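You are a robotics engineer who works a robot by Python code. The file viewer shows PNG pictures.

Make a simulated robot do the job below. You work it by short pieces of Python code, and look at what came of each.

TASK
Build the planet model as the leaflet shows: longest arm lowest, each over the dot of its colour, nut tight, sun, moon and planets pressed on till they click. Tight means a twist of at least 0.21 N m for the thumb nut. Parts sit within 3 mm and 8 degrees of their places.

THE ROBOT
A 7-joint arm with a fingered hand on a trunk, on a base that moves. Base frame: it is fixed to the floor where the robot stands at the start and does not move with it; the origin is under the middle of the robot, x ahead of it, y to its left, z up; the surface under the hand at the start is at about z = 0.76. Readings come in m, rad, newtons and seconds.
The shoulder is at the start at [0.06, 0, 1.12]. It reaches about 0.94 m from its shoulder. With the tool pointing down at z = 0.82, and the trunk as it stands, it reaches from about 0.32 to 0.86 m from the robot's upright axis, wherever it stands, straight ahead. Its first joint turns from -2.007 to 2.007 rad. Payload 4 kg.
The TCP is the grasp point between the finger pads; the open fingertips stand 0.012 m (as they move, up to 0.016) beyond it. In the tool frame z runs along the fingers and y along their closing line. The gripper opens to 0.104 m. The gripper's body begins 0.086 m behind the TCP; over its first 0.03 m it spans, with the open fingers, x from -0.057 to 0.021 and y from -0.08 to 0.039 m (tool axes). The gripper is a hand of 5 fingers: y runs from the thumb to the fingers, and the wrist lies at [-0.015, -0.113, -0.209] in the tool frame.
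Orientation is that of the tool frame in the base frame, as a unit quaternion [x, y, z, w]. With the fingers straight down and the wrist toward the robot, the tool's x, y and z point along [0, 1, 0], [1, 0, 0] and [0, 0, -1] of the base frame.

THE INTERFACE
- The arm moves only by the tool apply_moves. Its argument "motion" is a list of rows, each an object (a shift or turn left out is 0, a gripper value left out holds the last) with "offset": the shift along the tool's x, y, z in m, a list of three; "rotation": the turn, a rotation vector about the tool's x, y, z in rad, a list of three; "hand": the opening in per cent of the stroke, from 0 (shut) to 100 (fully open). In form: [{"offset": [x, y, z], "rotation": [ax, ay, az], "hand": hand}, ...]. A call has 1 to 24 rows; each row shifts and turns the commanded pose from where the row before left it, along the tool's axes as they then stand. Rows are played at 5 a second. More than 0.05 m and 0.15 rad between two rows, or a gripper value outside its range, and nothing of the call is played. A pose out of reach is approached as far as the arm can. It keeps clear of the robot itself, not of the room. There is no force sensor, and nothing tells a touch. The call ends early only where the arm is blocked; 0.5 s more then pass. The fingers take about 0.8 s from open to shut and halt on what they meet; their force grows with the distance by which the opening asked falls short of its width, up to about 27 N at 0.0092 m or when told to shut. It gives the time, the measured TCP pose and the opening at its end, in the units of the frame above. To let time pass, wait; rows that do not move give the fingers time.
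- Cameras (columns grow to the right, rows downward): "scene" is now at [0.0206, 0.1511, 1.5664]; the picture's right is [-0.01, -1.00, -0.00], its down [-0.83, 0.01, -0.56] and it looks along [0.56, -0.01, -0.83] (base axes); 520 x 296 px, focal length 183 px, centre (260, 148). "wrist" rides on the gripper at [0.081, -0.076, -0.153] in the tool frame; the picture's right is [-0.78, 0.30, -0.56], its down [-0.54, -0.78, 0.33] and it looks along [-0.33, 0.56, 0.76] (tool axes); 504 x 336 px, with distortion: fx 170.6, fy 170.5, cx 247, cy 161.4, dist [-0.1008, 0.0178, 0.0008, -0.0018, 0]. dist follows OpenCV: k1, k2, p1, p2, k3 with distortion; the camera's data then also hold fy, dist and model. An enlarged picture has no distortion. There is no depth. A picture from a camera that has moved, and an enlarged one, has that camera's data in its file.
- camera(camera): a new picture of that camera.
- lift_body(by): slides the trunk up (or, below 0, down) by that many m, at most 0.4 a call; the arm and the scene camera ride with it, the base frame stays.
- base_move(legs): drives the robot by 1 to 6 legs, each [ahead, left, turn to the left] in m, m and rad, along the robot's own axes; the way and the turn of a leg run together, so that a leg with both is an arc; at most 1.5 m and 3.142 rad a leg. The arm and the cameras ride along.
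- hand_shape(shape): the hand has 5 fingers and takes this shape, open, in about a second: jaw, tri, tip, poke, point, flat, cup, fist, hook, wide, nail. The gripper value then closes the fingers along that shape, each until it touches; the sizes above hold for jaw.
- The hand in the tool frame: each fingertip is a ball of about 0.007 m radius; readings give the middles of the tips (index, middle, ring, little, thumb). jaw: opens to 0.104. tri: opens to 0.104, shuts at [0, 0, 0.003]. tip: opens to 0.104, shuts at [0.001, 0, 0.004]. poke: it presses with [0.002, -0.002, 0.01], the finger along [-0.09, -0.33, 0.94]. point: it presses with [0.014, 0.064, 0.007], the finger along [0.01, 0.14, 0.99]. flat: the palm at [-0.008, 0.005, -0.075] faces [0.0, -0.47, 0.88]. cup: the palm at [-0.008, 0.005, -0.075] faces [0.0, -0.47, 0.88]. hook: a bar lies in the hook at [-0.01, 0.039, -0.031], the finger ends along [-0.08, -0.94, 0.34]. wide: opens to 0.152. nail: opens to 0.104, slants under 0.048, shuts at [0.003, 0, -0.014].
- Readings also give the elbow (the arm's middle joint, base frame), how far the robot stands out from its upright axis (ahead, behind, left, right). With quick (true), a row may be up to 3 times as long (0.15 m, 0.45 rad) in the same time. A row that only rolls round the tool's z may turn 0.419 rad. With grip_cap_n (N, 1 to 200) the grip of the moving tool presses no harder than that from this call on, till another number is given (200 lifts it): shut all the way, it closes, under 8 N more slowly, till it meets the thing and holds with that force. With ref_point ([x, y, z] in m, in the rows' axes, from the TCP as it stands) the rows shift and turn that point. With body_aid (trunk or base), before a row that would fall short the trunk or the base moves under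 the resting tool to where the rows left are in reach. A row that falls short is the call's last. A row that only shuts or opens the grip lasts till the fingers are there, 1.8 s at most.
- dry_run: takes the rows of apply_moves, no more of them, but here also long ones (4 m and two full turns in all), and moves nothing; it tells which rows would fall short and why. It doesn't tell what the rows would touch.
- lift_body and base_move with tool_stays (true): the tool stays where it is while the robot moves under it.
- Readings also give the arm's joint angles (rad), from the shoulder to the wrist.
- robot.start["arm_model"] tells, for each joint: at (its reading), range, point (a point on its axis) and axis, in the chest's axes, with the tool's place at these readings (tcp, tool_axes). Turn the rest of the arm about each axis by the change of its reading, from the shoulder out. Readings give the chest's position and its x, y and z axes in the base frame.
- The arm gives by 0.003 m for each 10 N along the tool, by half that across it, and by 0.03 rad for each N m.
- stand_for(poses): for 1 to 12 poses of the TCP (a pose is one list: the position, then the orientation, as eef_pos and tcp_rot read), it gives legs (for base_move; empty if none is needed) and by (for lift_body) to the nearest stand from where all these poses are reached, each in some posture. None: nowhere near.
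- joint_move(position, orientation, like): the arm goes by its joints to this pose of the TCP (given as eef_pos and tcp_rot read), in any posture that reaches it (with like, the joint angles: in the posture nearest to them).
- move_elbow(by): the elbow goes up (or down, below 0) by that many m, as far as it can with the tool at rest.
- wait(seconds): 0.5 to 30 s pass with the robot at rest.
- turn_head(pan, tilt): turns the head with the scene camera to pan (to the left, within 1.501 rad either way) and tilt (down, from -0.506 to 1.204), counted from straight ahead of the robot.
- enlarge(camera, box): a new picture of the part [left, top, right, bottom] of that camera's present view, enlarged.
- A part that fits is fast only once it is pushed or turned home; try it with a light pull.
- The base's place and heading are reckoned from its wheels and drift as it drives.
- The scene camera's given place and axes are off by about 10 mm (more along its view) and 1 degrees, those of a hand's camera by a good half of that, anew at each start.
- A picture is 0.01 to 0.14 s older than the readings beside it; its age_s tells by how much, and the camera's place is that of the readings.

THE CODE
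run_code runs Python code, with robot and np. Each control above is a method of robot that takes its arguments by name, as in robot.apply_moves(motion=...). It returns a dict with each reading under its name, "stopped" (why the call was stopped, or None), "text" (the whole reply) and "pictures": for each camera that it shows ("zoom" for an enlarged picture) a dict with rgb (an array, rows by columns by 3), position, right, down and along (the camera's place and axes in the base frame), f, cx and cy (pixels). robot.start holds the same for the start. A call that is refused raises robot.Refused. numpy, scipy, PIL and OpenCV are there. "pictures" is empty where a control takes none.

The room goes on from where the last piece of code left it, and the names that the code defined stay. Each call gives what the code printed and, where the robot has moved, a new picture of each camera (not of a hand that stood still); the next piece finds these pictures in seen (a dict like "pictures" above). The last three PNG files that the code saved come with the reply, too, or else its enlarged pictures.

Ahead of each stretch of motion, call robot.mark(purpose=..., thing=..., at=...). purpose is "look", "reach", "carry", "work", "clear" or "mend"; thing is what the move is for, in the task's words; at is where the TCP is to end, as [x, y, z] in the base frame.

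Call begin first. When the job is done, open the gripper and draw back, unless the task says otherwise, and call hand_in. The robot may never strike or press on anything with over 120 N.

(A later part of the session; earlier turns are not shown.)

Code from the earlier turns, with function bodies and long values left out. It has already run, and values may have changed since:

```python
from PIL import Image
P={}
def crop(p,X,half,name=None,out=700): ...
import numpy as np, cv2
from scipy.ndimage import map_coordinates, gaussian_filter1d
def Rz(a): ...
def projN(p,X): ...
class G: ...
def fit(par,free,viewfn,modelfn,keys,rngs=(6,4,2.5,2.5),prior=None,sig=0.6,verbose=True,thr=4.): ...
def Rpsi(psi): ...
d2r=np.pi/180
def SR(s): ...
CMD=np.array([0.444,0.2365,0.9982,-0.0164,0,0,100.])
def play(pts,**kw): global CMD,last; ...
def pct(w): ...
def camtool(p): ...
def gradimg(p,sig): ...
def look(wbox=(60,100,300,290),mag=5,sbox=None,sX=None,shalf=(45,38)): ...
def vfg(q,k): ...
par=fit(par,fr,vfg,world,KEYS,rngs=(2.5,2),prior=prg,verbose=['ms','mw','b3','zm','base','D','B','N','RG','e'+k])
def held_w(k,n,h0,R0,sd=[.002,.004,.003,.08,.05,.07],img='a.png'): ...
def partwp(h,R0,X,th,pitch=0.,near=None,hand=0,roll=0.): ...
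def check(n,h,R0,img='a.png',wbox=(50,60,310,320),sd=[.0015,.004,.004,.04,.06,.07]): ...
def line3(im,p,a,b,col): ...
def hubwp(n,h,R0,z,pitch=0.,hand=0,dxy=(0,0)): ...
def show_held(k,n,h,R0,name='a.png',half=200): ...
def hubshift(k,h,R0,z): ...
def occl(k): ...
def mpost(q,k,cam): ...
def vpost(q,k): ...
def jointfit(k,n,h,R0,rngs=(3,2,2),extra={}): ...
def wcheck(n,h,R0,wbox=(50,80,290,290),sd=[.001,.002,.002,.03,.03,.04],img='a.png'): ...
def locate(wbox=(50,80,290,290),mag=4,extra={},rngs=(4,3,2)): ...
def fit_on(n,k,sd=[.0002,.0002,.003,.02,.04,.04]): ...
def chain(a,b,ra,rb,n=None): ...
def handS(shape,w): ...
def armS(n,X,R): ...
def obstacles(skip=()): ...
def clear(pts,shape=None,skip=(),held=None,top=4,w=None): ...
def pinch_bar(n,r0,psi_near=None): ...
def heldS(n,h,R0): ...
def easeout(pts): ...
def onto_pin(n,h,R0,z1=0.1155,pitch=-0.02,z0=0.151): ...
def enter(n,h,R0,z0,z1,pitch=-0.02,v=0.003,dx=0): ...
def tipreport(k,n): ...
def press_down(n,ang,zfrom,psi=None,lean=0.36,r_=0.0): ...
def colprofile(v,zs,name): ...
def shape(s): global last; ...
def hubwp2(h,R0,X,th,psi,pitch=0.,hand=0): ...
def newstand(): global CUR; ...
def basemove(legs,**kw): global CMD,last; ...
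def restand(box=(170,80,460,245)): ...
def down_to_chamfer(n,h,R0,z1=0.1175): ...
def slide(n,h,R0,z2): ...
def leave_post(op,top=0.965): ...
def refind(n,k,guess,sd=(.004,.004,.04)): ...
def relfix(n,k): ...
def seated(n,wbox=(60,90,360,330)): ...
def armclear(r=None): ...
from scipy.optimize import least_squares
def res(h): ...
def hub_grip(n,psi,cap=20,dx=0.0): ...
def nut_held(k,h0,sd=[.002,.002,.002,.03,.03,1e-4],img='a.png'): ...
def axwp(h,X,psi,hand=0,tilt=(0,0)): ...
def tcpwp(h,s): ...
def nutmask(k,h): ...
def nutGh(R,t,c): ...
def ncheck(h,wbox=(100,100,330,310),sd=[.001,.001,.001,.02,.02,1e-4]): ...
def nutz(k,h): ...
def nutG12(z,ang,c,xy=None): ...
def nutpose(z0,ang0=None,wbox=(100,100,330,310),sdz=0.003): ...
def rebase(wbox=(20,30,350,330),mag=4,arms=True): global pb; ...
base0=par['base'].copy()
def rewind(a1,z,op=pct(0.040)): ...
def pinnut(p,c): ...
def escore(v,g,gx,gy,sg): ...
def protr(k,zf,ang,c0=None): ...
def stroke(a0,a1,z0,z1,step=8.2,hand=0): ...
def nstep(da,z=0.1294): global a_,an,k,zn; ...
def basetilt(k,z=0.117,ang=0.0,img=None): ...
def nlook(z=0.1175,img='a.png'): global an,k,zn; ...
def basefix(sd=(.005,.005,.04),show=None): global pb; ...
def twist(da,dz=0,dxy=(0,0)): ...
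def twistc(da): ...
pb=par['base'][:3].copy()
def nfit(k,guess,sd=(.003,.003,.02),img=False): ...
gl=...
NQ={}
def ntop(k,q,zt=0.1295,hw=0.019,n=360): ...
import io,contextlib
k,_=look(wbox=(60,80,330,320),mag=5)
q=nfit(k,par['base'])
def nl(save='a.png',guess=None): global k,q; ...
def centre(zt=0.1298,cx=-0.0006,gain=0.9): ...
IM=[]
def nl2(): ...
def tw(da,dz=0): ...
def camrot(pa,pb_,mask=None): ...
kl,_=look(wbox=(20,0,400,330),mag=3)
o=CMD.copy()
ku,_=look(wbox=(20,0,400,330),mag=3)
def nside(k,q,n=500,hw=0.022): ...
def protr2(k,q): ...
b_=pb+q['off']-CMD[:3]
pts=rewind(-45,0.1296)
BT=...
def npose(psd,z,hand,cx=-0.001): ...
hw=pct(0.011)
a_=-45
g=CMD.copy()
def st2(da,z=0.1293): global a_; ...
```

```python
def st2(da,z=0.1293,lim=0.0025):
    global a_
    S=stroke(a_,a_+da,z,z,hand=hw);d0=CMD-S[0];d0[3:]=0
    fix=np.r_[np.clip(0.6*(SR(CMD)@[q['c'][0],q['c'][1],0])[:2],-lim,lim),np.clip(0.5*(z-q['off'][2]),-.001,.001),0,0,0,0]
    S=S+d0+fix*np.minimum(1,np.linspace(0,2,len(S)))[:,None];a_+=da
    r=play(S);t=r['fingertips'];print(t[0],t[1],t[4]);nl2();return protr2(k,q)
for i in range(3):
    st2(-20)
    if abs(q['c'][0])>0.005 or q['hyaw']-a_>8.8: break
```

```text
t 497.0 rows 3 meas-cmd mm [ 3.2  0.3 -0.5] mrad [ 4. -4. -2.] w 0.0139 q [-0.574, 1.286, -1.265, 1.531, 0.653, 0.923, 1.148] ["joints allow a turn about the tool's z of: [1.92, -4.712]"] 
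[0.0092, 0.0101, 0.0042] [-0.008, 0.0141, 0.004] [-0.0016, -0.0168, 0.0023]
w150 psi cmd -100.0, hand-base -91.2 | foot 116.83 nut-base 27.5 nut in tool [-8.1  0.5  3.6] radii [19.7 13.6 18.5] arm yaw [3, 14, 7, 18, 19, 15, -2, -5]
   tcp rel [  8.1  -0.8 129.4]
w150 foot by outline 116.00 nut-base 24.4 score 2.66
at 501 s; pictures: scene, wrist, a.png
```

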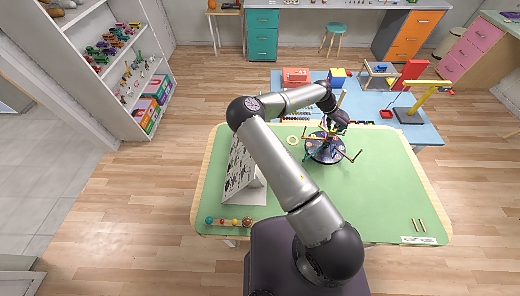

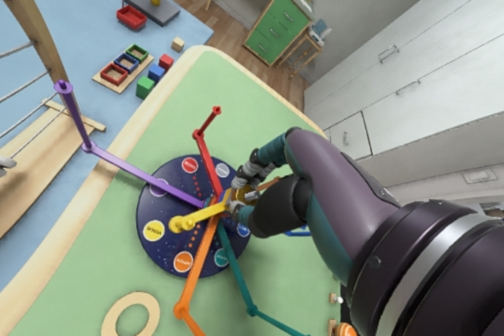

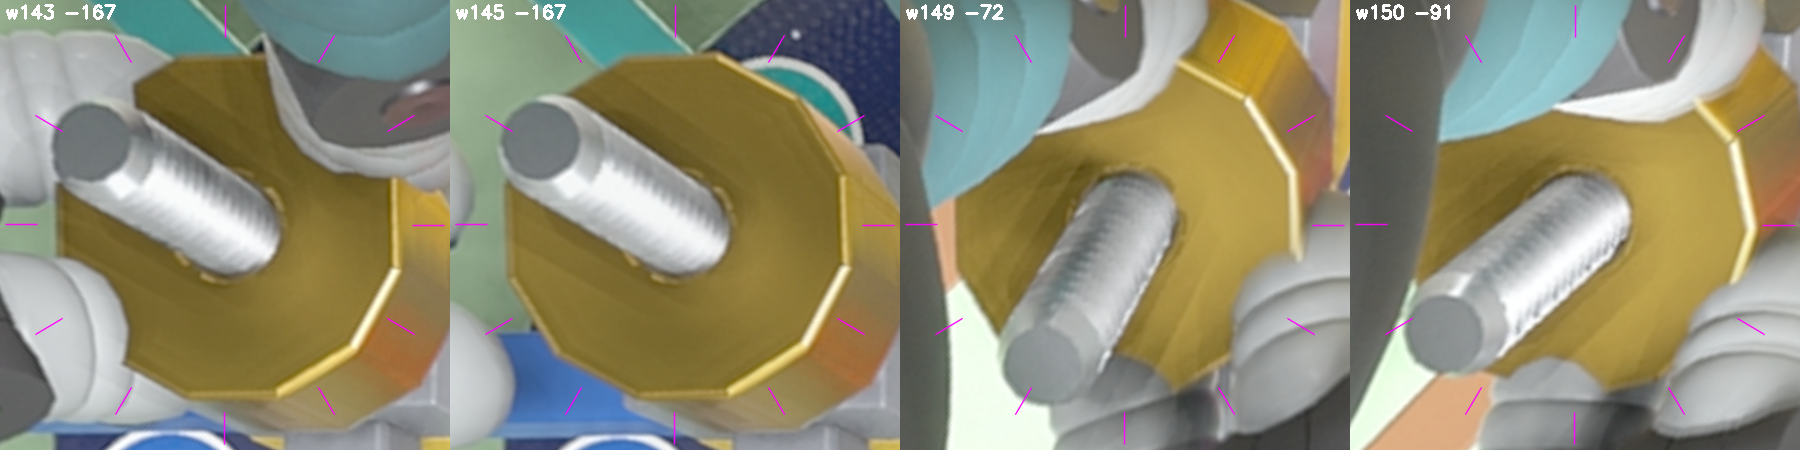

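```python
o=CMD.copy();o[6]=pct(0.042);play(np.vstack([CMD,o]))
nl();protr2(k,q);print((q['base']-base0)[[0,1,3]]*1e3)
centre(zt=0.1292,cx=0.0006,gain=0.95);nl()
if abs(q['c'][0]-0.0006)>0.001 or abs(q['c'][1])>0.0015: centre(zt=0.1292,cx=0.0006,gain=0.8);nl()
protr2(k,q)
```

```text
t 505.4 rows 1 meas-cmd mm [ 0.1  1.3 -1.7] mrad [-2. -6.  3.] w 0.0412 q [-0.572, 1.29, -1.265, 1.529, 0.651, 0.932, 1.152] ["joints allow a turn about the tool's z of: [1.92, -4.712]"] 
w151 psi cmd -100.0, hand-base -92.1 | foot 116.97 nut-base 23.0 nut in tool [-8.8  1.5  3.7] radii [31.8 25.4 31.2] arm yaw [4, 4, 3, 14, 19, 11, 9, -19]
   tcp rel [  9.    0.  129.6]
w151 foot by outline 117.10 nut-base 23.6 score 4.04
[  0.6881  14.7043 -73.3097]
t 506.8 rows 1 meas-cmd mm [-0.1  1.8 -1.6] mrad [-2. -6.  1.] w 0.0427 q [-0.586, 1.278, -1.262, 1.569, 0.653, 0.908, 1.138] ["joints allow a turn about the tool's z of: [1.92, -4.887]"] 
w152 psi cmd -100.0, hand-base -92.1 | foot 117.04 nut-base 22.6 nut in tool [ 1.1 -1.5  2.7] radii [30.4 33.4 27.6] arm yaw [5, 6, 2, 17, 15, 11, 18, 16]
   tcp rel [ -1.3  -1.3 128.7]
w152 foot by outline 117.30 nut-base 22.6 score 4.32
at 507 s; pictures: scene, wrist, a.png
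```

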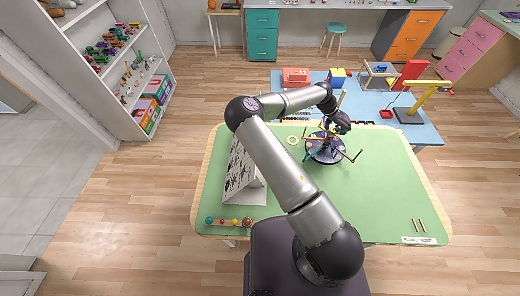

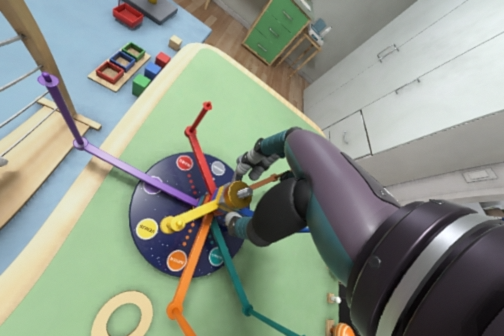

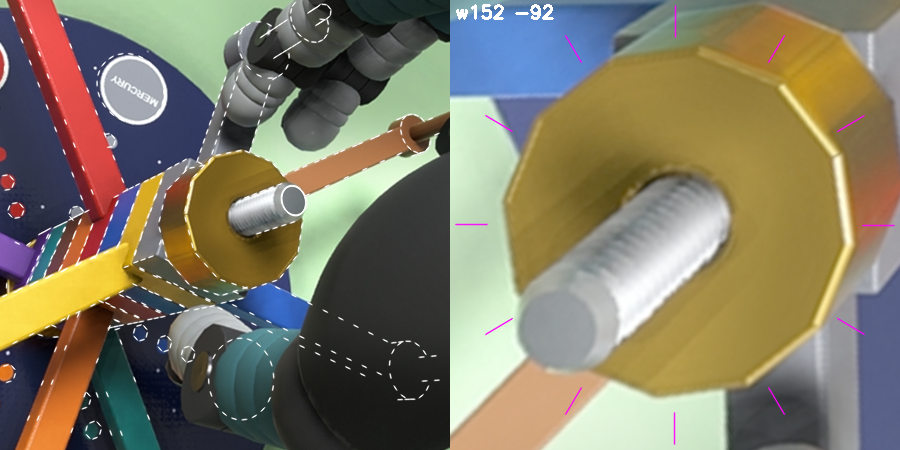

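```python
def run(da,w,z=0.1292,step=8.2,after=True):
    "close to opening w and turn by da in one go, along the bias table from the present pose"
    global a_,hw
    hw=pct(w);a_=np.degrees(CMD[3]);g=CMD.copy();g[6]=hw
    S=stroke(a_,a_+da,z,z,step=step,hand=hw);d0=g-S[0];d0[3:]=0;S=S+d0
    r=play(np.vstack([CMD,S]));t=r['fingertips'];print(t[0],t[1],t[4]);a_+=da
    global kl
    kl,_=look(wbox=(20,0,400,330),mag=2)
    o=CMD.copy();o[6]=pct(0.040);play(np.vstack([CMD,o]))
    ku,_=look(wbox=(20,0,400,330),mag=2);camrot(P[kl],P[ku])
    nl2();return protr2(k,q)
def npose(psd,z,hand,cx=0.0006):
    b=np.array([np.interp(psd,BT[:,0],BT[:,i]) for i in(1,2,3)])*1e-3;p=pb+[0,0,z]-b-Rpsi(psd*d2r)@[cx,0,0]
    return np.array([p[0],p[1],p[2],psd*d2r,0,0,hand])
par['base']=q['base'].copy();pb=par['base'][:3].copy()
run(-85,0.016)
```

```text
t 510.2 rows 12 meas-cmd mm [-0.7 -0.6 -1.4] mrad [-6. -4. 10.] w 0.0175 q [-0.138, 1.396, -1.222, 0.916, 0.817, 1.929, 2.464] ["joints allow a turn about the tool's z of: [0.524, -6.283]"] 
[0.0094, 0.012, 0.0032] [-0.009, 0.0142, 0.0028] [0.0005, -0.0177, 0.0021]
t 511.5 rows 1 meas-cmd mm [ 0.7  1.1 -0.5] mrad [-3. -3.  6.] w 0.0402 q [-0.138, 1.396, -1.22, 0.916, 0.817, 1.929, 2.463] ["joints allow a turn about the tool's z of: [0.524, -6.283]"] 
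n 151 med res 0.23 world shift mm [-0.1   0.77 -0.13] world rot mrad [ 1.77 -0.73  0.6 ]
w155 psi cmd -185.0, hand-base -175.7 | foot 116.71 nut-base 12.0 nut in tool [-0.4  0.4  3.7] radii [29.1 28.  29.3] arm yaw [2, 3, 1, 13, 9, 12, 7, -13]
   tcp rel [  0.4  -0.4 129.4]
w155 foot by outline 116.80 nut-base 10.2 score 3.55
at 512 s; pictures: scene, wrist, a.png
```

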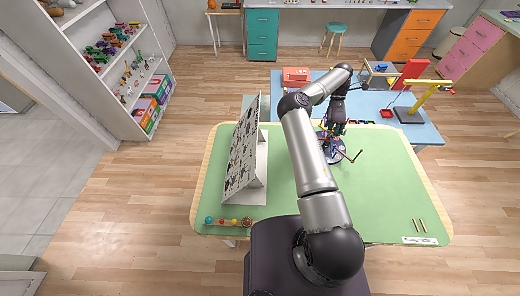

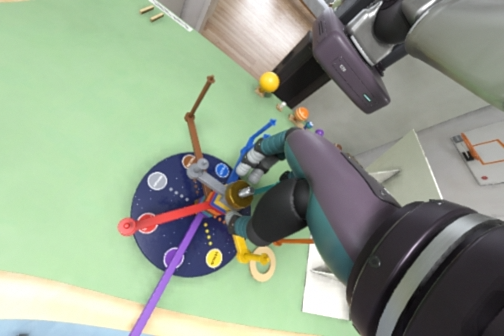

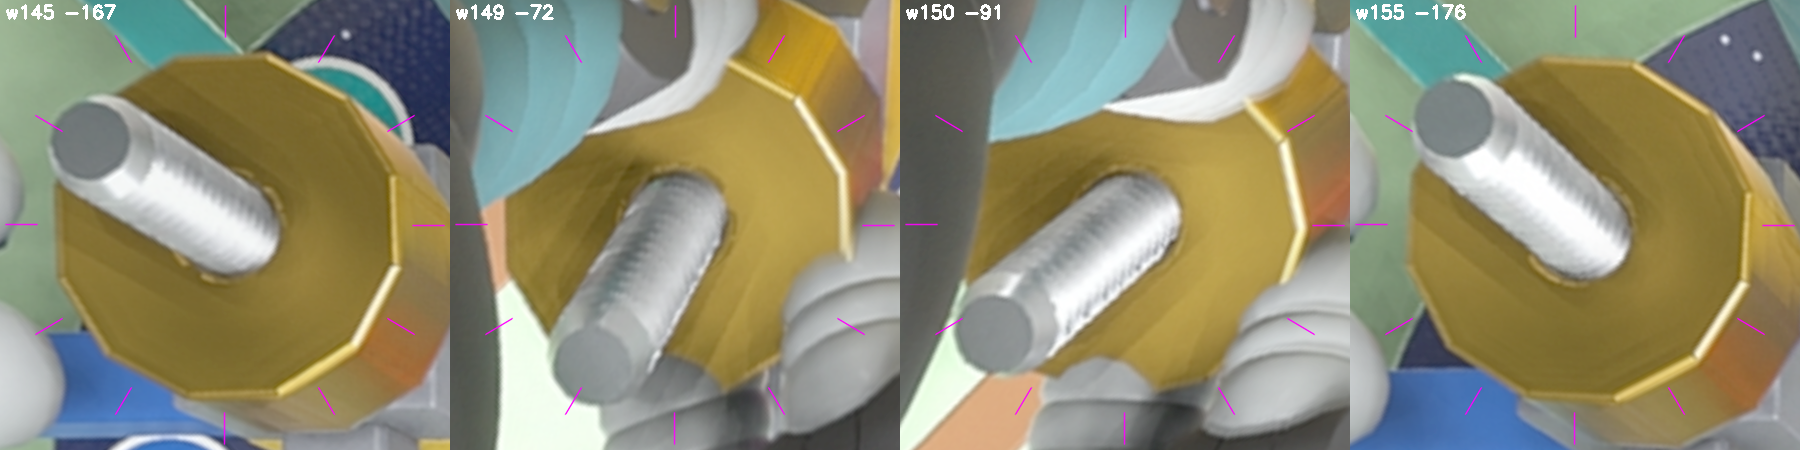

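```python
def again(a1,z=0.1289):
    global pb
    par['base']=q['base'].copy();pb=par['base'][:3].copy();bias_now=pb+q['off']-CMD[:3];BT[:,1:]+=(bias_now*1e3-[np.interp(np.degrees(CMD[3]),BT[:,0],BT[:,i]) for i in(1,2,3)])*[1,1,0.5]
    play(rewind(a1,z));nl()
    if abs(q['c'][0]-0.0006)>0.001 or abs(q['c'][1])>0.0015 or abs(q['off'][2]-z)>0.001: centre(zt=z,cx=0.0006,gain=0.85);nl()
    protr2(k,q);print('base',(q['base']-base0)[[0,1,3]]*1e3)
again(-45)
if abs(q['c'][0]-0.0006)<0.0015: run(-140,0.016)
```

```text
t 514.1 rows 10 meas-cmd mm [ 0.5 -0.5 -2.2] mrad [-6. -4.  5.] w 0.0404 q [-0.155, 0.717, -0.572, 1.874, 0.25, 0.077, 0.346] ["joints allow a turn about the tool's z of: [2.967, -3.84]"] 
w156 psi cmd -45.0, hand-base -35.9 | foot 117.06 nut-base 13.0 nut in tool [ 1.  -1.   1.8] radii [30.  29.8 27.9] arm yaw [9, 6, 0, 12, 15, 12, 6, -2]
   tcp rel [  0.   -1.4 127.8]
t 514.7 rows 1 meas-cmd mm [-0.1  0.9 -1.4] mrad [-8. -5.  2.] w 0.0404 q [-0.157, 0.712, -0.574, 1.88, 0.248, 0.077, 0.346] ["joints allow a turn about the tool's z of: [2.967, -3.84]"] 
w157 psi cmd -45.0, hand-base -35.9 | foot 116.92 nut-base 12.0 nut in tool [ 1.4 -0.   3.3] radii [28.9 28.9 28.9] arm yaw [-6, 5, 0, 8, 14, 11, 5, -13]
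   tcp rel [ -1.   -1.  129.3]
w157 foot by outline 117.10 nut-base 12.5 score 4.14
base [   0.3438   14.0844 -106.1965]
t 519.6 rows 19 meas-cmd mm [ 0.7  2.2 -1.7] mrad [-3. -5. 12.] w 0.0165 q [-0.131, 1.368, -1.155, 0.916, 0.763, 1.909, 2.491] ["joints allow a turn about the tool's z of: [0.524, -6.283]"] 
[0.0084, 0.0164, 0.0034] [-0.0092, 0.014, 0.0034] [-0.0037, -0.0183, 0.0032]
t 520.9 rows 1 meas-cmd mm [ 0.1  0.  -1.3] mrad [-6. -5.  9.] w 0.0399 q [-0.129, 1.368, -1.155, 0.918, 0.763, 1.906, 2.491] ["joints allow a turn about the tool's z of: [0.524, -6.283]"] 
n 144 med res 0.34 world shift mm [-0.5  -1.04 -0.23] world rot mrad [ 0.13 -1.61  0.02]
w160 psi cmd -185.0, hand-base -175.4 | foot 116.52 nut-base 8.5 nut in tool [ 1.  -1.1  3.9] radii [29.1 29.7 26.7] arm yaw [-9, -1, -3, 7, 1, -1, -17, -19]
   tcp rel [ -1.    1.1 129.4]
w160 foot by outline 116.50 nut-base 8.0 score 3.50
at 521 s; pictures: scene, wrist, a.png
```

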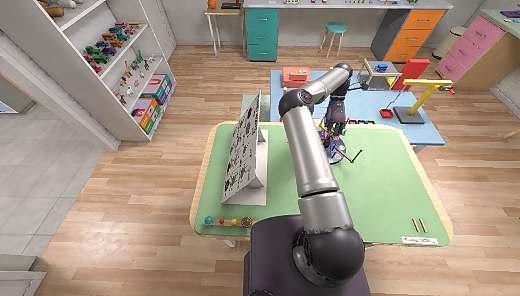

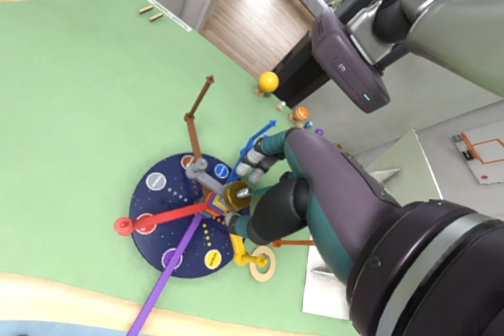

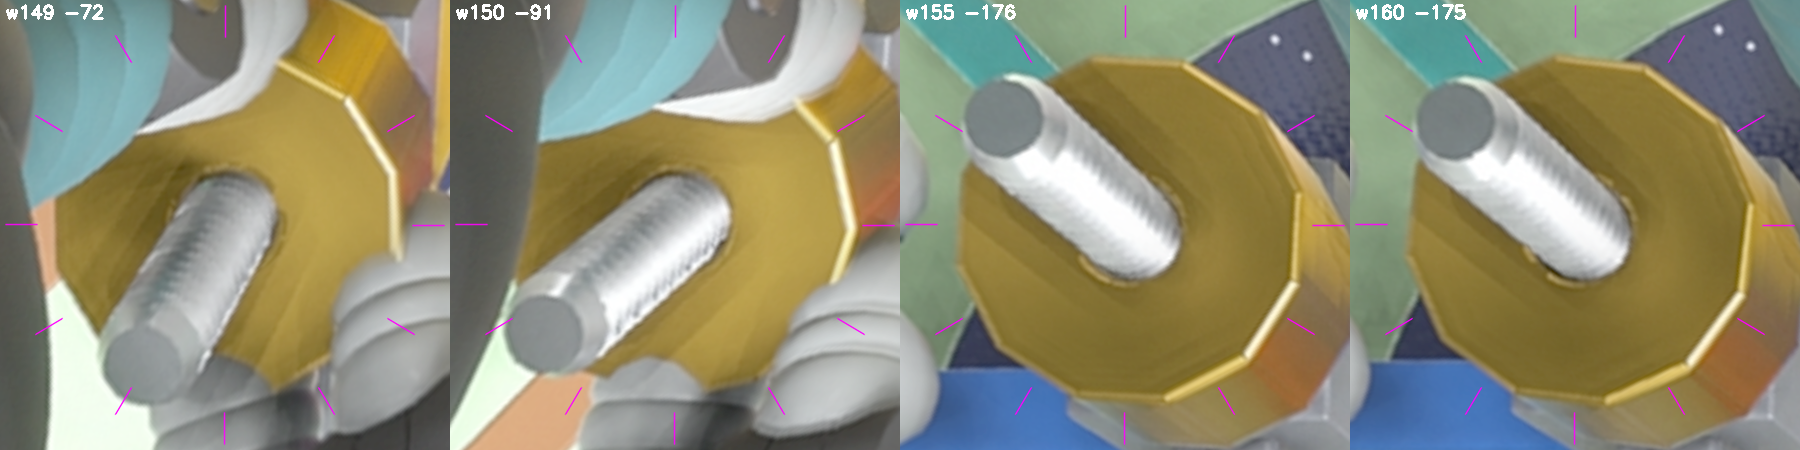

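```python
from scipy.ndimage import map_coordinates as mc, gaussian_filter
def polarim(k,q,zt,rs_,th,c=(0,0)):
    v=vfg(q,k);X=np.stack([c[0]+np.outer(np.cos(th),rs_),c[1]+np.outer(np.sin(th),rs_),np.zeros((len(th),len(rs_)))],-1)@Rz(q['base'][3]).T+q['base'][:3]+[0,0,zt]
    uv=projN(v,X.reshape(-1,3))-0.5;im=gaussian_filter(v['rgb'].astype(float),(0.7,0.7,0));return np.stack([mc(im[...,i],[uv[:,1],uv[:,0]],order=1) for i in range(3)],-1).reshape(len(th),len(rs_),3)
def nprec(k,q,zt=0.1287):
    v=vfg(q,k);cam=Rz(q['base'][3]).T@(v['position']-q['base'][:3]);a0=np.arctan2(cam[1],cam[0]);u=cam[:2]/np.linalg.norm(cam[:2])
    th=a0+np.pi+np.linspace(-1.3,1.3,60);rs_=np.arange(0.0018,0.0040,0.00002);th=np.linspace(0,2*np.pi,72,endpoint=False);c=np.zeros(2)
    for it in range(3):
        I=polarim(k,q,0.1472,rs_,th,c).mean(2);g=gaussian_filter1d(I,4,axis=1,order=1);w=(rs_>0.0022)&(rs_<0.0036);r=rs_[w][np.argmax(g[:,w],1)];ok=(np.cos(th-a0)>-0.4)&(g[:,w].max(1)>0.3)
        s=least_squares(lambda p:(0.0029+p[0]*np.cos(th)+p[1]*np.sin(th)-r)[ok]*1e4,[0,0],loss='cauchy',x_scale=1e-4);c=c+s.x
    th=a0+np.linspace(-1.0,1.0,120);rs_=np.arange(0.0125,0.0165,0.00002);I=gaussian_filter1d(polarim(k,q,zt,rs_,th).mean(2),4,axis=1);r=rs_[np.argmax(I,1)]
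    def res(p): return (0.01425/np.cos((th-p[2])%(np.pi/6)-np.pi/12)+p[0]*np.cos(th)+p[1]*np.sin(th)-r)*1e4
    s=min((least_squares(res,[0,0,a],loss='cauchy',x_scale=[1e-4,1e-4,.01]) for a in np.arange(0,30,5)*d2r),key=lambda s:s.cost)
    dz=-((s.x[:2]-c)@u)*(cam[2]-zt)/np.linalg.norm(cam[:2])
    print(k,'hand %.0f foot %.2f nut-base %.1f'%(q['hyaw'],(zt+dz-0.012)*1e3,np.degrees(s.x[2])%30),'cost %.0f'%s.cost,'side %.2f'%(np.cross(np.r_[u,0],np.r_[s.x[:2]-c,0])[2]*1e3))
NQ[k]=q
with contextlib.redirect_stdout(io.StringIO()):
    NQ['w155']=nfit('w155',q['base'],sd=(.002,.002,.01));NQ['w157']=nfit('w157',q['base'],sd=(.002,.002,.01));NQ['w148']=nfit('w148',base0+[.0117,.0123,0,-.076,0,0])
for kk in('w93','w135','w136','w145','w155',k,'w148','w157'): nprec(kk,NQ[kk])
```

```text
w93 hand -196 foot 119.25 nut-base 5.1 cost 101 side 0.01
w135 hand -128 foot 117.34 nut-base 4.0 cost 66 side -0.10
w136 hand -128 foot 117.32 nut-base 3.8 cost 40 side -0.05
w145 hand -167 foot 117.16 nut-base 16.9 cost 49 side -0.08
w155 hand -176 foot 116.77 nut-base 12.0 cost 51 side -0.06
w160 hand -175 foot 116.63 nut-base 7.9 cost 76 side -0.11
w148 hand -37 foot 117.85 nut-base 16.1 cost 58 side -0.08
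w157 hand -36 foot 117.57 nut-base 11.1 cost 42 side -0.20
at 521 s; pictures: none, as the robot has not moved
```

```python
def regrip(a1,z=0.1292):
    "short turn back with the hand open, beside the nut"
    global pb
    par['base']=q['base'].copy();pb=par['base'][:3].copy();a0=np.degrees(CMD[3]);S=stroke(a0,a1,z,z,step=8.2,hand=CMD[6]);d=SR(CMD)@[q['c'][0]-0.0006,q['c'][1],0];d[2]=z-q['off'][2]
    S=S+(CMD-S[0]);S[1:,:3]+=d*np.minimum(1,np.linspace(0,2,len(S)))[1:,None];play(S);nl()
    if abs(q['c'][0]-0.0006)>0.0008 or abs(q['c'][1])>0.0015 or abs(q['off'][2]-z)>0.001: centre(zt=z,cx=0.0006,gain=0.8);nl()
    nprec(k,q)
regrip(-150)
if abs(q['c'][0]-0.0006)<0.0012:
    run(-32,0.006,step=5.4);nprec(k,q);print('base',(q['base']-base0)[[0,1,3]]*1e3)
```

```text
t 522.5 rows 5 meas-cmd mm [ 1.2  0.9 -3.3] mrad [-7.  1.  6.] w 0.0397 q [-0.328, 1.337, -1.197, 1.141, 0.585, 1.576, 1.96] ["joints allow a turn about the tool's z of: [1.047, -5.76]"] 
w161 psi cmd -150.0, hand-base -140.6 | foot 116.67 nut-base 9.1 nut in tool [1.3 1.3 3.1] radii [26.7 27.5 29.3] arm yaw [-8, -1, -4, 7, 3, 0, -17, -21]
   tcp rel [  0.5   1.8 128.8]
w161 hand -141 foot 116.69 nut-base 8.4 cost 38 side -0.06
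t 524.9 rows 7 meas-cmd mm [0.4 1.1 0.1] mrad [-2. -4.  1.] w 0.0149 q [-0.148, 1.367, -1.171, 0.932, 0.752, 1.885, 2.438] ["joints allow a turn about the tool's z of: [0.524, -6.283]"] 
[0.0109, 0.0162, 0.0035] [-0.0126, 0.0179, 0.0048] [-0.0023, -0.014, 0.0025]
t 526.5 rows 1 meas-cmd mm [ 0.7  0.8 -2.5] mrad [-8. -3.  9.] w 0.0412 q [-0.147, 1.37, -1.168, 0.932, 0.754, 1.888, 2.442] ["joints allow a turn about the tool's z of: [0.524, -6.283]"] 
n 161 med res 0.59 world shift mm [-0.52  0.69 -1.23] world rot mrad [ 0.13 -0.68 -0.99]
w164 psi cmd -182.0, hand-base -171.3 | foot 116.91 nut-base 17.5 nut in tool [-0.9  5.9  3.3] radii [23.5 22.3 34.1] arm yaw [-2, 3, 4, 15, 9, 11, -2, -2]
   tcp rel [  5.9  -1.1 129.2]
w164 foot by outline 116.50 nut-base 17.7 score 3.73
w164 hand -171 foot 116.59 nut-base 17.8 cost 87 side -0.08
base [  -5.9881   20.3117 -127.2295]
at 527 s; pictures: scene, wrist, a.png
```

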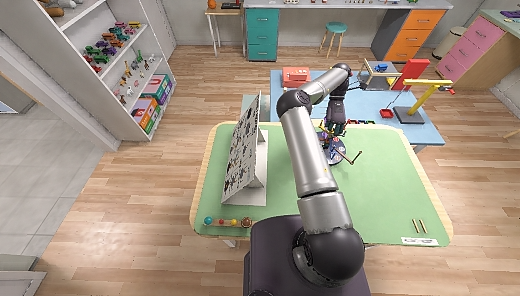

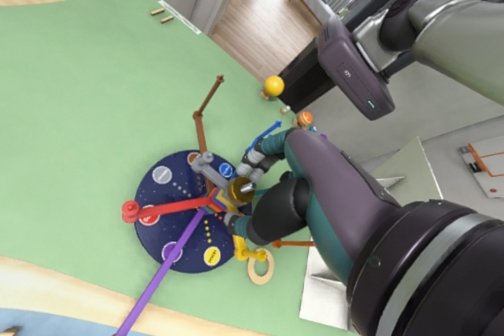

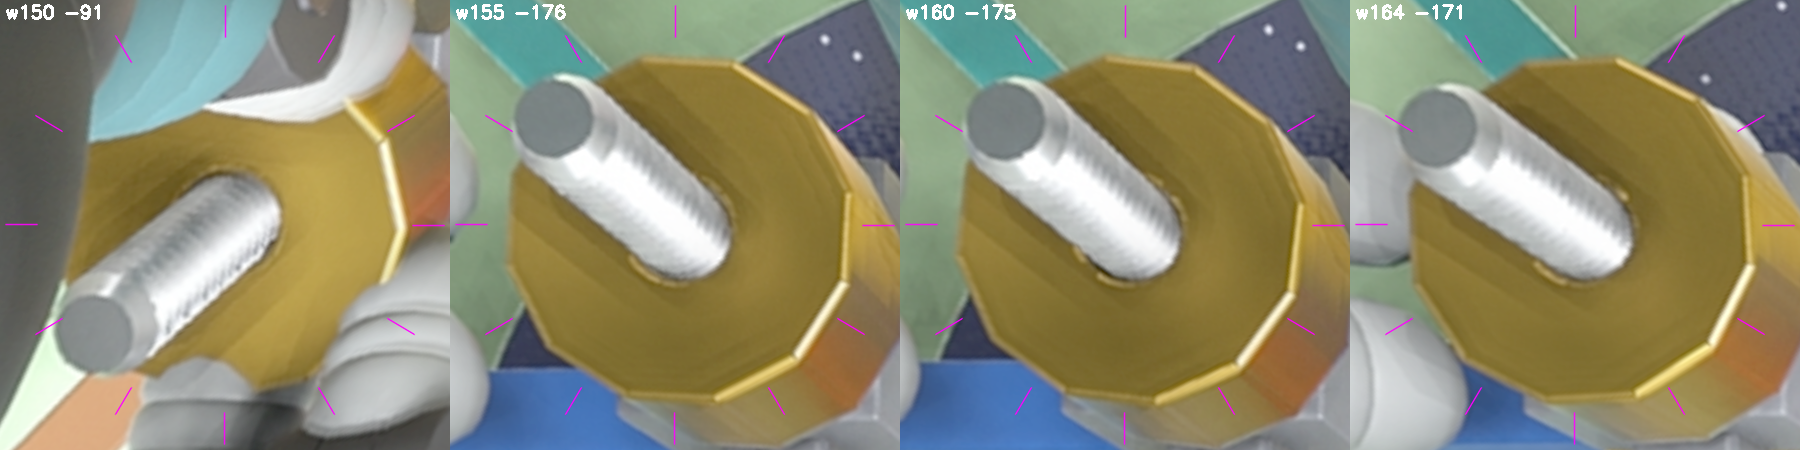

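```python
def regrip(a1,z=0.1292,cy=0.001):
    global pb
    par['base']=q['base'].copy();pb=par['base'][:3].copy();a0=np.degrees(CMD[3]);S=stroke(a0,a1,z,z,step=8.2,hand=CMD[6]);d=SR(CMD)@[q['c'][0]-0.0006,q['c'][1]-cy,0];d[2]=z-q['off'][2]
    S=S+(CMD-S[0]);S[1:,:3]+=d*np.minimum(1,np.linspace(0,3,len(S)))[1:,None];play(S);nl()
    for i in range(2):
        if abs(q['c'][0]-0.0006)>0.0009 or abs(q['c'][1]-cy)>0.0015 or abs(q['off'][2]-z)>0.001:
            d=SR(CMD)@[q['c'][0]-0.0006,q['c'][1]-cy,0];s=CMD.copy();s[:2]+=0.8*d[:2];s[2]+=0.8*(z-q['off'][2]);play(np.vstack([CMD,s]));nl()
    nprec(k,q)
regrip(-152)
if abs(q['c'][0]-0.0006)<0.0012:
    run(-30,0.006,step=5.1);nprec(k,q);print('base',(q['base']-base0)[[0,1,3]]*1e3)
    Image.fromarray(np.hstack([crop(camtool(P[kl]),np.array([0,0,0.005]),90,out=450)['rgb']]+IM[-3:])).save('a.png')
```

```text
t 528.0 rows 4 meas-cmd mm [-0.4  0.4 -2.1] mrad [-5.  1.  6.] w 0.041 q [-0.332, 1.332, -1.201, 1.155, 0.59, 1.59, 1.977] ["joints allow a turn about the tool's z of: [1.047, -5.76]"] 
w165 psi cmd -152.0, hand-base -141.2 | foot 116.66 nut-base 19.1 nut in tool [-0.4  1.4  3.5] radii [27.5 26.8 29.6] arm yaw [-4, 5, 3, 14, 13, 10, 0, -10]
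   tcp rel [  1.4   0.3 129.2]
t 528.2 rows 1 meas-cmd mm [ 0.2 -0.3 -2. ] mrad [-3. -1.  5.] w 0.041 q [-0.333, 1.332, -1.201, 1.155, 0.588, 1.588, 1.977] ["joints allow a turn about the tool's z of: [1.047, -5.76]"] 
w166 psi cmd -152.0, hand-base -141.1 | foot 116.65 nut-base 17.8 nut in tool [-0.5  1.3  3.6] radii [27.6 26.8 29.5] arm yaw [-4, 4, 3, 14, 14, 10, -1, -11]
   tcp rel [  1.4   0.2 129.3]
t 528.5 rows 1 meas-cmd mm [ 0.8 -0.9 -2. ] mrad [-3. -1.  5.] w 0.041 q [-0.333, 1.332, -1.201, 1.155, 0.588, 1.588, 1.977] ["joints allow a turn about the tool's z of: [1.047, -5.76]"] 
w167 psi cmd -152.0, hand-base -141.2 | foot 116.65 nut-base 17.9 nut in tool [-0.5  1.3  3.6] radii [27.6 26.9 29.5] arm yaw [-4, 4, 3, 14, 14, 10, 0, -11]
   tcp rel [  1.4   0.2 129.2]
w167 hand -141 foot 116.64 nut-base 17.6 cost 23 side -0.12
t 531.2 rows 7 meas-cmd mm [ 1.   0.8 -1.7] mrad [-5. -6.  6.] w 0.0122 q [-0.168, 1.365, -1.178, 0.969, 0.75, 1.876, 2.426] ["joints allow a turn about the tool's z of: [0.524, -6.283]"] 
[0.0097, 0.0149, 0.004] [-0.0112, 0.0099, 0.0027] [-0.0048, -0.011, 0.0011]
t 532.6 rows 1 meas-cmd mm [ 0.6 -0.8 -1.2] mrad [-5. -3.  3.] w 0.0403 q [-0.168, 1.361, -1.178, 0.972, 0.752, 1.874, 2.424] ["joints allow a turn about the tool's z of: [0.524, -6.283]"] 
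n 173 med res 0.57 world shift mm [-0.65 -1.31  0.21] world rot mrad [ 1.63 -0.87 -0.02]
w170 psi cmd -182.0, hand-base -170.9 | foot 116.51 nut-base 11.9 nut in tool [1.2 1.7 4.3] radii [27.7 28.6 29.8] arm yaw [-10, -5, -7, 3, -1, 0, -17, -27]
   tcp rel [  1.8   1.1 129.8]
w170 foot by outline 116.40 nut-base 0.8 score 3.61
w170 hand -171 foot 116.60 nut-base 0.5 cost 86 side -0.10
base [  -6.8149   18.7655 -146.9051]
at 533 s; pictures: scene, wrist, a.png
```

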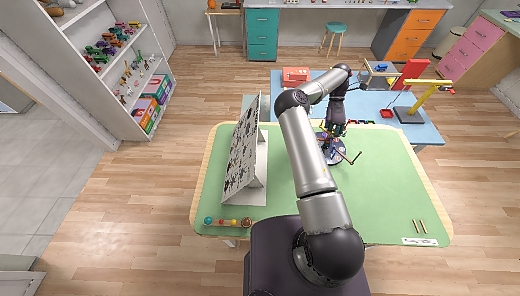

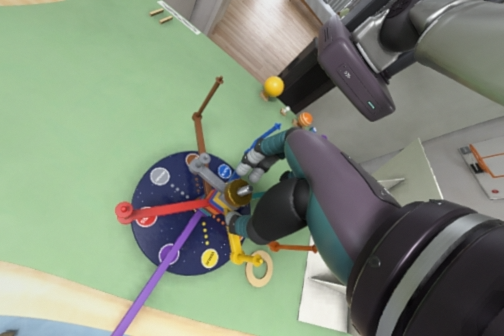

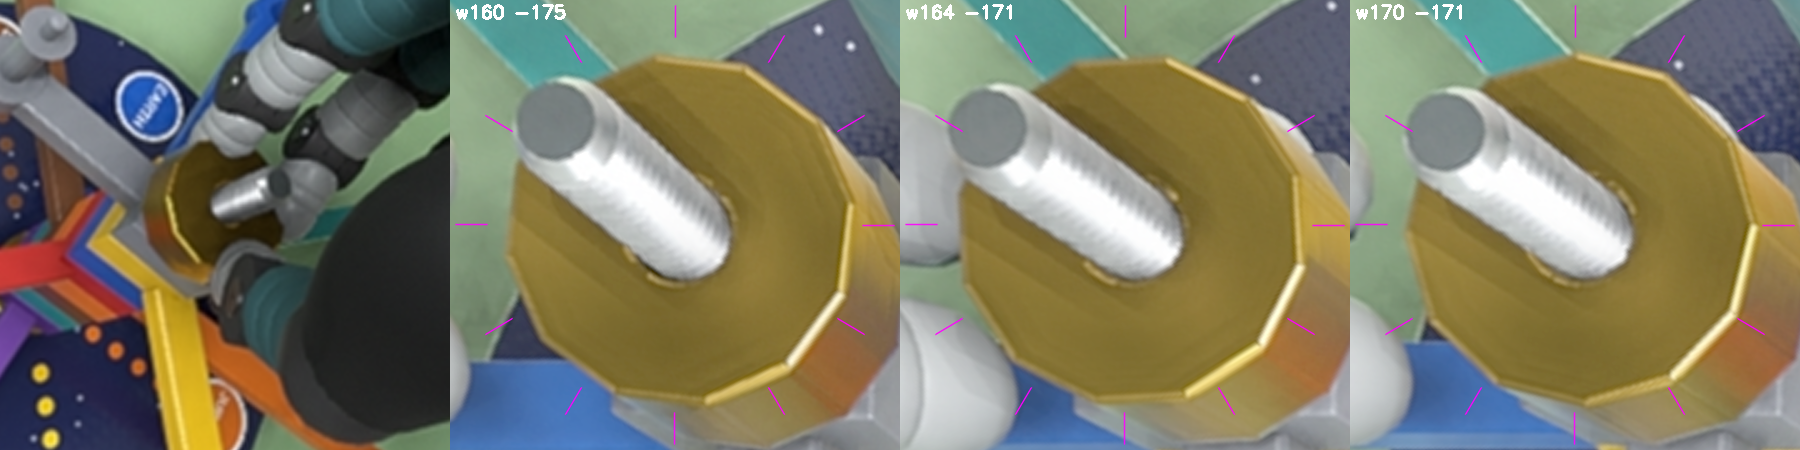

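```python
regrip(-142)
if abs(q['c'][0]-0.0006)<0.0014:
    run(-45,0.006,step=5.7);nprec(k,q);print('base',(q['base']-base0)[[0,1,3]]*1e3)
    Image.fromarray(np.hstack([crop(camtool(P[kl]),np.array([0,0,0.005]),90,out=450)['rgb']]+IM[-3:])).save('a.png')
```

```text
t 534.2 rows 5 meas-cmd mm [-0.2  0.4 -2.5] mrad [-8.  2.  4.] w 0.0403 q [-0.393, 1.312, -1.206, 1.243, 0.557, 1.464, 1.836] ["joints allow a turn about the tool's z of: [1.222, -5.585]"] 
w171 psi cmd -142.0, hand-base -131.1 | foot 116.58 nut-base 0.6 nut in tool [0.1 1.9 2.8] radii [26.6 28.  30.5] arm yaw [-10, -6, -8, 3, 1, 0, -17, -30]
   tcp rel [  1.5   1.2 128.4]
w171 hand -131 foot 116.63 nut-base 1.1 cost 40 side -0.08
t 537.3 rows 9 meas-cmd mm [-1.1 -0.2  0.4] mrad [-5. -1.  7.] w 0.011 q [-0.141, 1.372, -1.176, 0.953, 0.792, 1.908, 2.498] ["joints allow a turn about the tool's z of: [0.524, -6.283]"] 
[0.0107, 0.0149, 0.0051] [-0.0096, 0.0139, 0.0042] [-0.0003, -0.0129, 0.0026]
t 538.9 rows 1 meas-cmd mm [ 1.2  0.3 -0.7] mrad [-7.  3.  5.] w 0.04 q [-0.14, 1.372, -1.175, 0.953, 0.796, 1.906, 2.498] ["joints allow a turn about the tool's z of: [0.524, -6.283]"] 
n 122 med res 0.33 world shift mm [ 0.69  1.02 -1.04] world rot mrad [-0.15 -2.87  0.96]
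w174 psi cmd -187.0, hand-base -175.3 | foot 116.38 nut-base 29.3 nut in tool [-0.   4.8  4. ] radii [24.7 24.5 33.4] arm yaw [-14, -9, -12, 0, -5, -5, -9, 0]
   tcp rel [  4.8  -0.7 129.3]
w174 foot by outline 116.20 nut-base 29.4 score 3.52
w174 hand -175 foot 116.53 nut-base 27.9 cost 85 side -0.13
base [ -11.9271   20.1983 -157.9636]
at 539 s; pictures: scene, wrist, a.png
```

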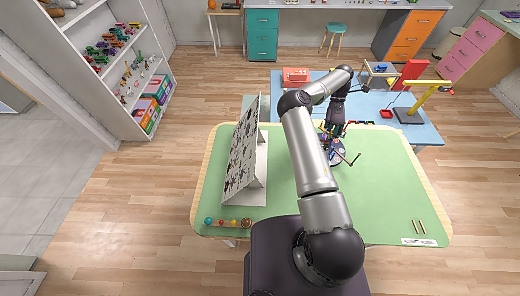

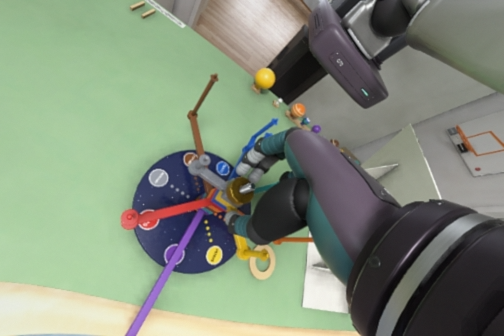

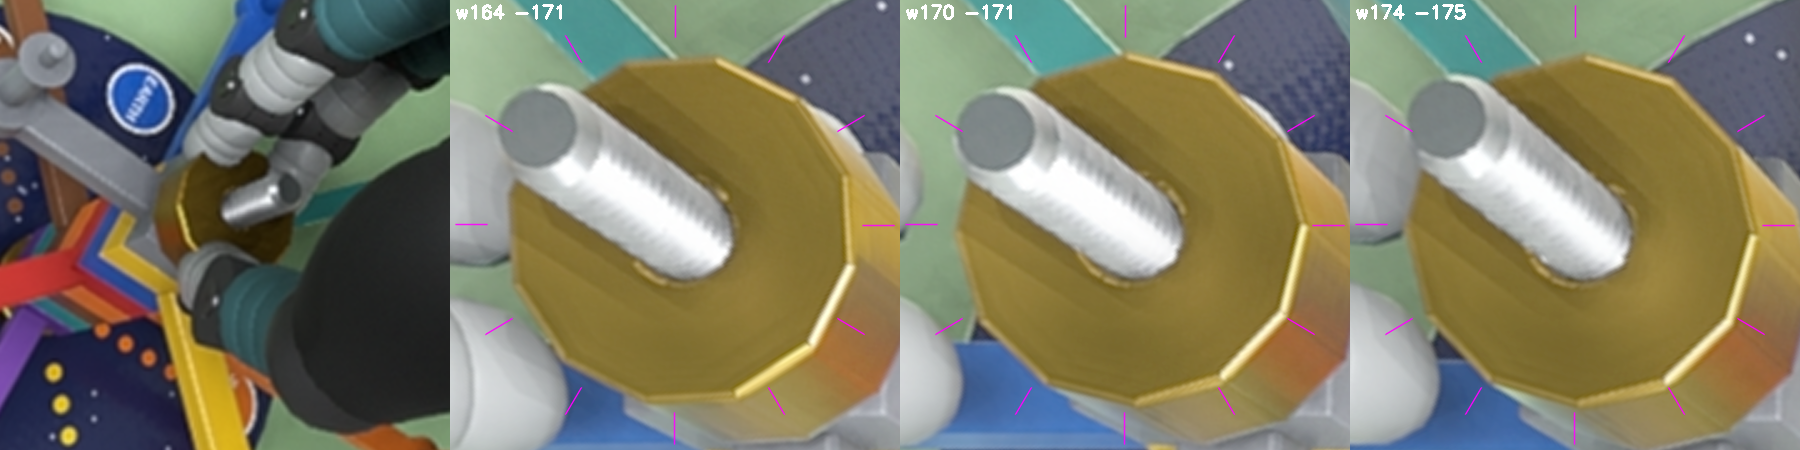

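```python
def again(a1,z=0.1292,cy=0.001):
    global pb
    par['base']=q['base'].copy();pb=par['base'][:3].copy();bias_now=pb+q['off']-CMD[:3];BT[:,1:]+=(bias_now*1e3-[np.interp(np.degrees(CMD[3]),BT[:,0],BT[:,i]) for i in(1,2,3)])*[1,1,0.5]
    play(rewind(a1,z));nl()
    for i in range(1):
        if abs(q['c'][0]-0.0006)>0.0012 or abs(q['c'][1]-cy)>0.0018 or abs(q['off'][2]-z)>0.0011:
            d=SR(CMD)@[q['c'][0]-0.0006,q['c'][1]-cy,0];s=CMD.copy();s[:2]+=0.9*d[:2];s[2]+=0.9*(z-q['off'][2]);play(np.vstack([CMD,s]));nl()
    nprec(k,q);IM.append(ntop(k,q,n=450))
again(-66)
if abs(q['c'][0]-0.0006)<0.0014:
    run(-30,0.006,step=5.1);nprec(k,q);print('base',(q['base']-base0)[[0,1,3]]*1e3)
    Image.fromarray(np.hstack([crop(camtool(P[kl]),np.array([0,0,0.005]),90,out=450)['rgb']]+IM[-3:])).save('a.png')
```

```text
t 541.2 rows 9 meas-cmd mm [ 0.2  0.6 -1.3] mrad [-6. -1.  4.] w 0.04 q [-0.478, 0.901, -0.929, 1.836, 0.412, 0.314, 0.689] ["joints allow a turn about the tool's z of: [2.618, -4.363]"] 
w175 psi cmd -66.0, hand-base -54.4 | foot 116.45 nut-base 28.7 nut in tool [ 0.3 -0.9  3.3] radii [29.1 30.  27.7] arm yaw [-2, -8, -11, 0, -1, -4, -5, -8]
   tcp rel [  0.1  -0.9 128.8]
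t 541.7 rows 1 meas-cmd mm [ 1.2 -0.2 -1.1] mrad [-8. -3.  4.] w 0.04 q [-0.482, 0.899, -0.93, 1.841, 0.412, 0.312, 0.691] ["joints allow a turn about the tool's z of: [2.618, -4.363]"] 
w176 psi cmd -66.0, hand-base -54.4 | foot 116.52 nut-base 28.7 nut in tool [0.9 0.3 3.6] radii [27.9 29.1 28.9] arm yaw [0, -8, -7, 0, -1, -4, -6, -6]
   tcp rel [ -0.9  -0.1 129.1]
w176 hand -54 foot 117.23 nut-base 27.5 cost 97 side -0.29
t 544.1 rows 7 meas-cmd mm [-0.5  1.4 -2.2] mrad [ 1. -2.  2.] w 0.0183 q [-0.585, 1.145, -1.141, 1.649, 0.482, 0.777, 1.18] ["joints allow a turn about the tool's z of: [2.094, -4.887]"] 
[0.0091, 0.0169, 0.0035] [-0.0099, 0.0155, 0.0033] [-0.0034, -0.0173, 0.0026]
t 545.6 rows 1 meas-cmd mm [-0.1  1.  -1.6] mrad [-7.  0.  4.] w 0.0408 q [-0.585, 1.147, -1.145, 1.646, 0.48, 0.785, 1.187] ["joints allow a turn about the tool's z of: [2.094, -4.887]"] 
n 282 med res 0.23 world shift mm [-0.1  -0.27  0.38] world rot mrad [-1.19  1.21 -8.32]
w179 psi cmd -96.0, hand-base -84.5 | foot 116.26 nut-base 8.1 nut in tool [1.4 1.5 3.6] radii [26.3 27.1 29.9] arm yaw [-8, -12, -16, -4, -5, -5, -12, -8]
   tcp rel [ -1.2   1.7 128.8]
w179 foot by outline 116.50 nut-base 8.5 score 4.08
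w179 hand -84 foot 116.36 nut-base 9.3 cost 58 side 0.20
base [ -11.3376   18.6915 -159.0201]
at 546 s; pictures: scene, wrist, a.png
```

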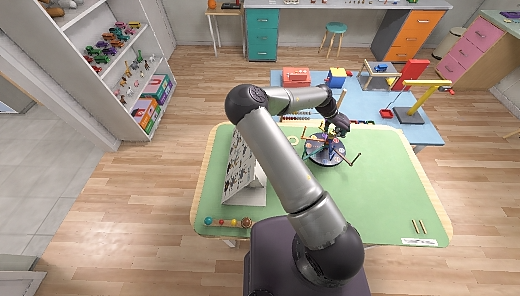

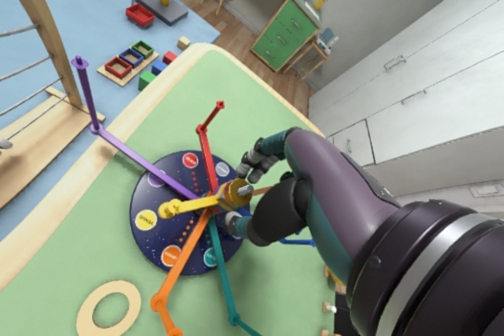

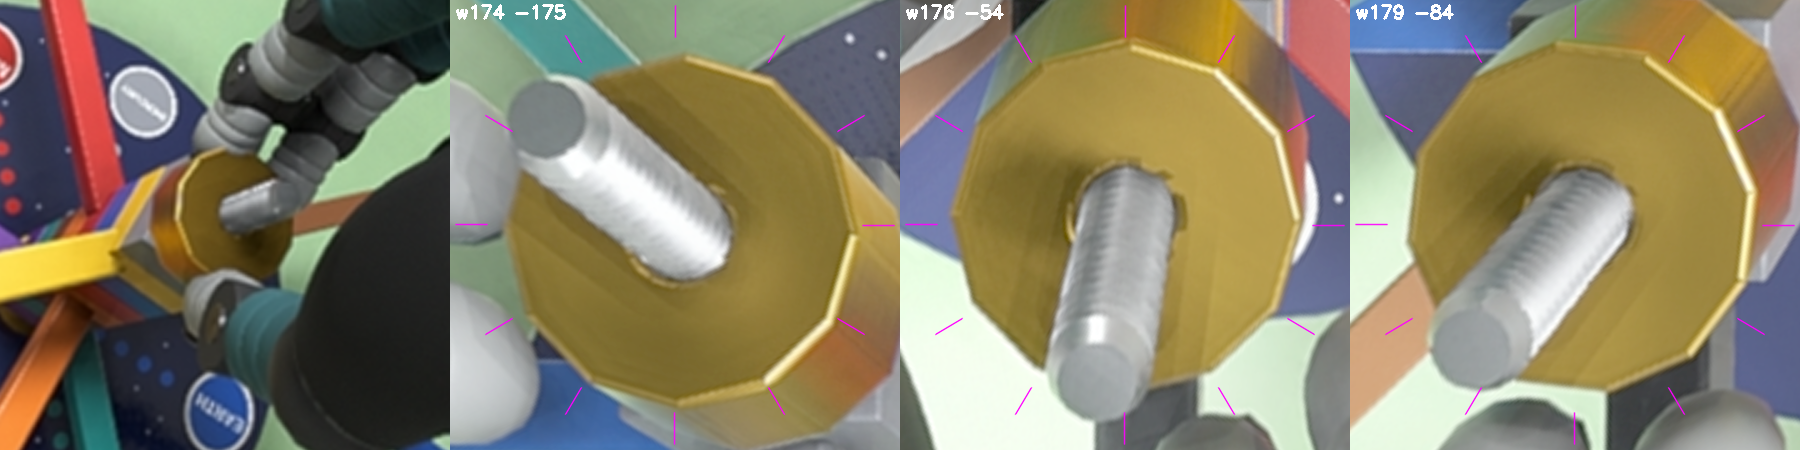

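```python
regrip(-66)
if abs(q['c'][0]-0.0006)<0.0014:
    run(-30,0.006,step=5.1);nprec(k,q);print('base',(q['base']-base0)[[0,1,3]]*1e3)
    Image.fromarray(np.hstack([crop(camtool(P[kl]),np.array([0,0,0.005]),90,out=450)['rgb']]+IM[-3:])).save('a.png')
```

```text
t 547.0 rows 4 meas-cmd mm [-0.6  1.9 -1.8] mrad [-8. -3.  4.] w 0.0413 q [-0.487, 0.901, -0.932, 1.843, 0.412, 0.312, 0.698] ["joints allow a turn about the tool's z of: [2.618, -4.363]"] 
w180 psi cmd -66.0, hand-base -54.6 | foot 116.49 nut-base 7.7 nut in tool [1.  1.3 3.3] radii [26.6 27.9 29.7] arm yaw [-18, -10, -10, -2, -3, -6, -12, -13]
   tcp rel [ -1.4   0.8 128.8]
w180 hand -55 foot 116.95 nut-base 8.5 cost 117 side -0.08
t 549.7 rows 7 meas-cmd mm [-0.7  1.2 -2. ] mrad [-3.  0.  2.] w 0.0165 q [-0.59, 1.155, -1.155, 1.651, 0.503, 0.782, 1.168] ["joints allow a turn about the tool's z of: [2.094, -4.887]"] 
[0.0079, 0.0141, 0.0033] [-0.009, 0.0121, 0.0018] [-0.0019, -0.014, 0.0011]
t 551.3 rows 1 meas-cmd mm [-0.1  1.2 -2.1] mrad [-5. -2.  6.] w 0.04 q [-0.59, 1.157, -1.157, 1.646, 0.501, 0.789, 1.171] ["joints allow a turn about the tool's z of: [2.094, -4.887]"] 
n 279 med res 0.33 world shift mm [ 1.57 -0.29  0.08] world rot mrad [-3.25  0.04 -0.89]
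w183 psi cmd -96.0, hand-base -84.3 | foot 116.19 nut-base 1.6 nut in tool [1.8 1.7 3.7] radii [26.1 27.8 29.7] arm yaw [-7, -16, -18, -6, -7, -6, -12, 0]
   tcp rel [ -1.6   1.9 128.9]
w183 foot by outline 116.50 nut-base 1.7 score 4.14
w183 hand -84 foot 116.48 nut-base 2.3 cost 65 side 0.10
base [  -9.6805   18.5954 -162.351 ]
at 551 s; pictures: scene, wrist, a.png
```

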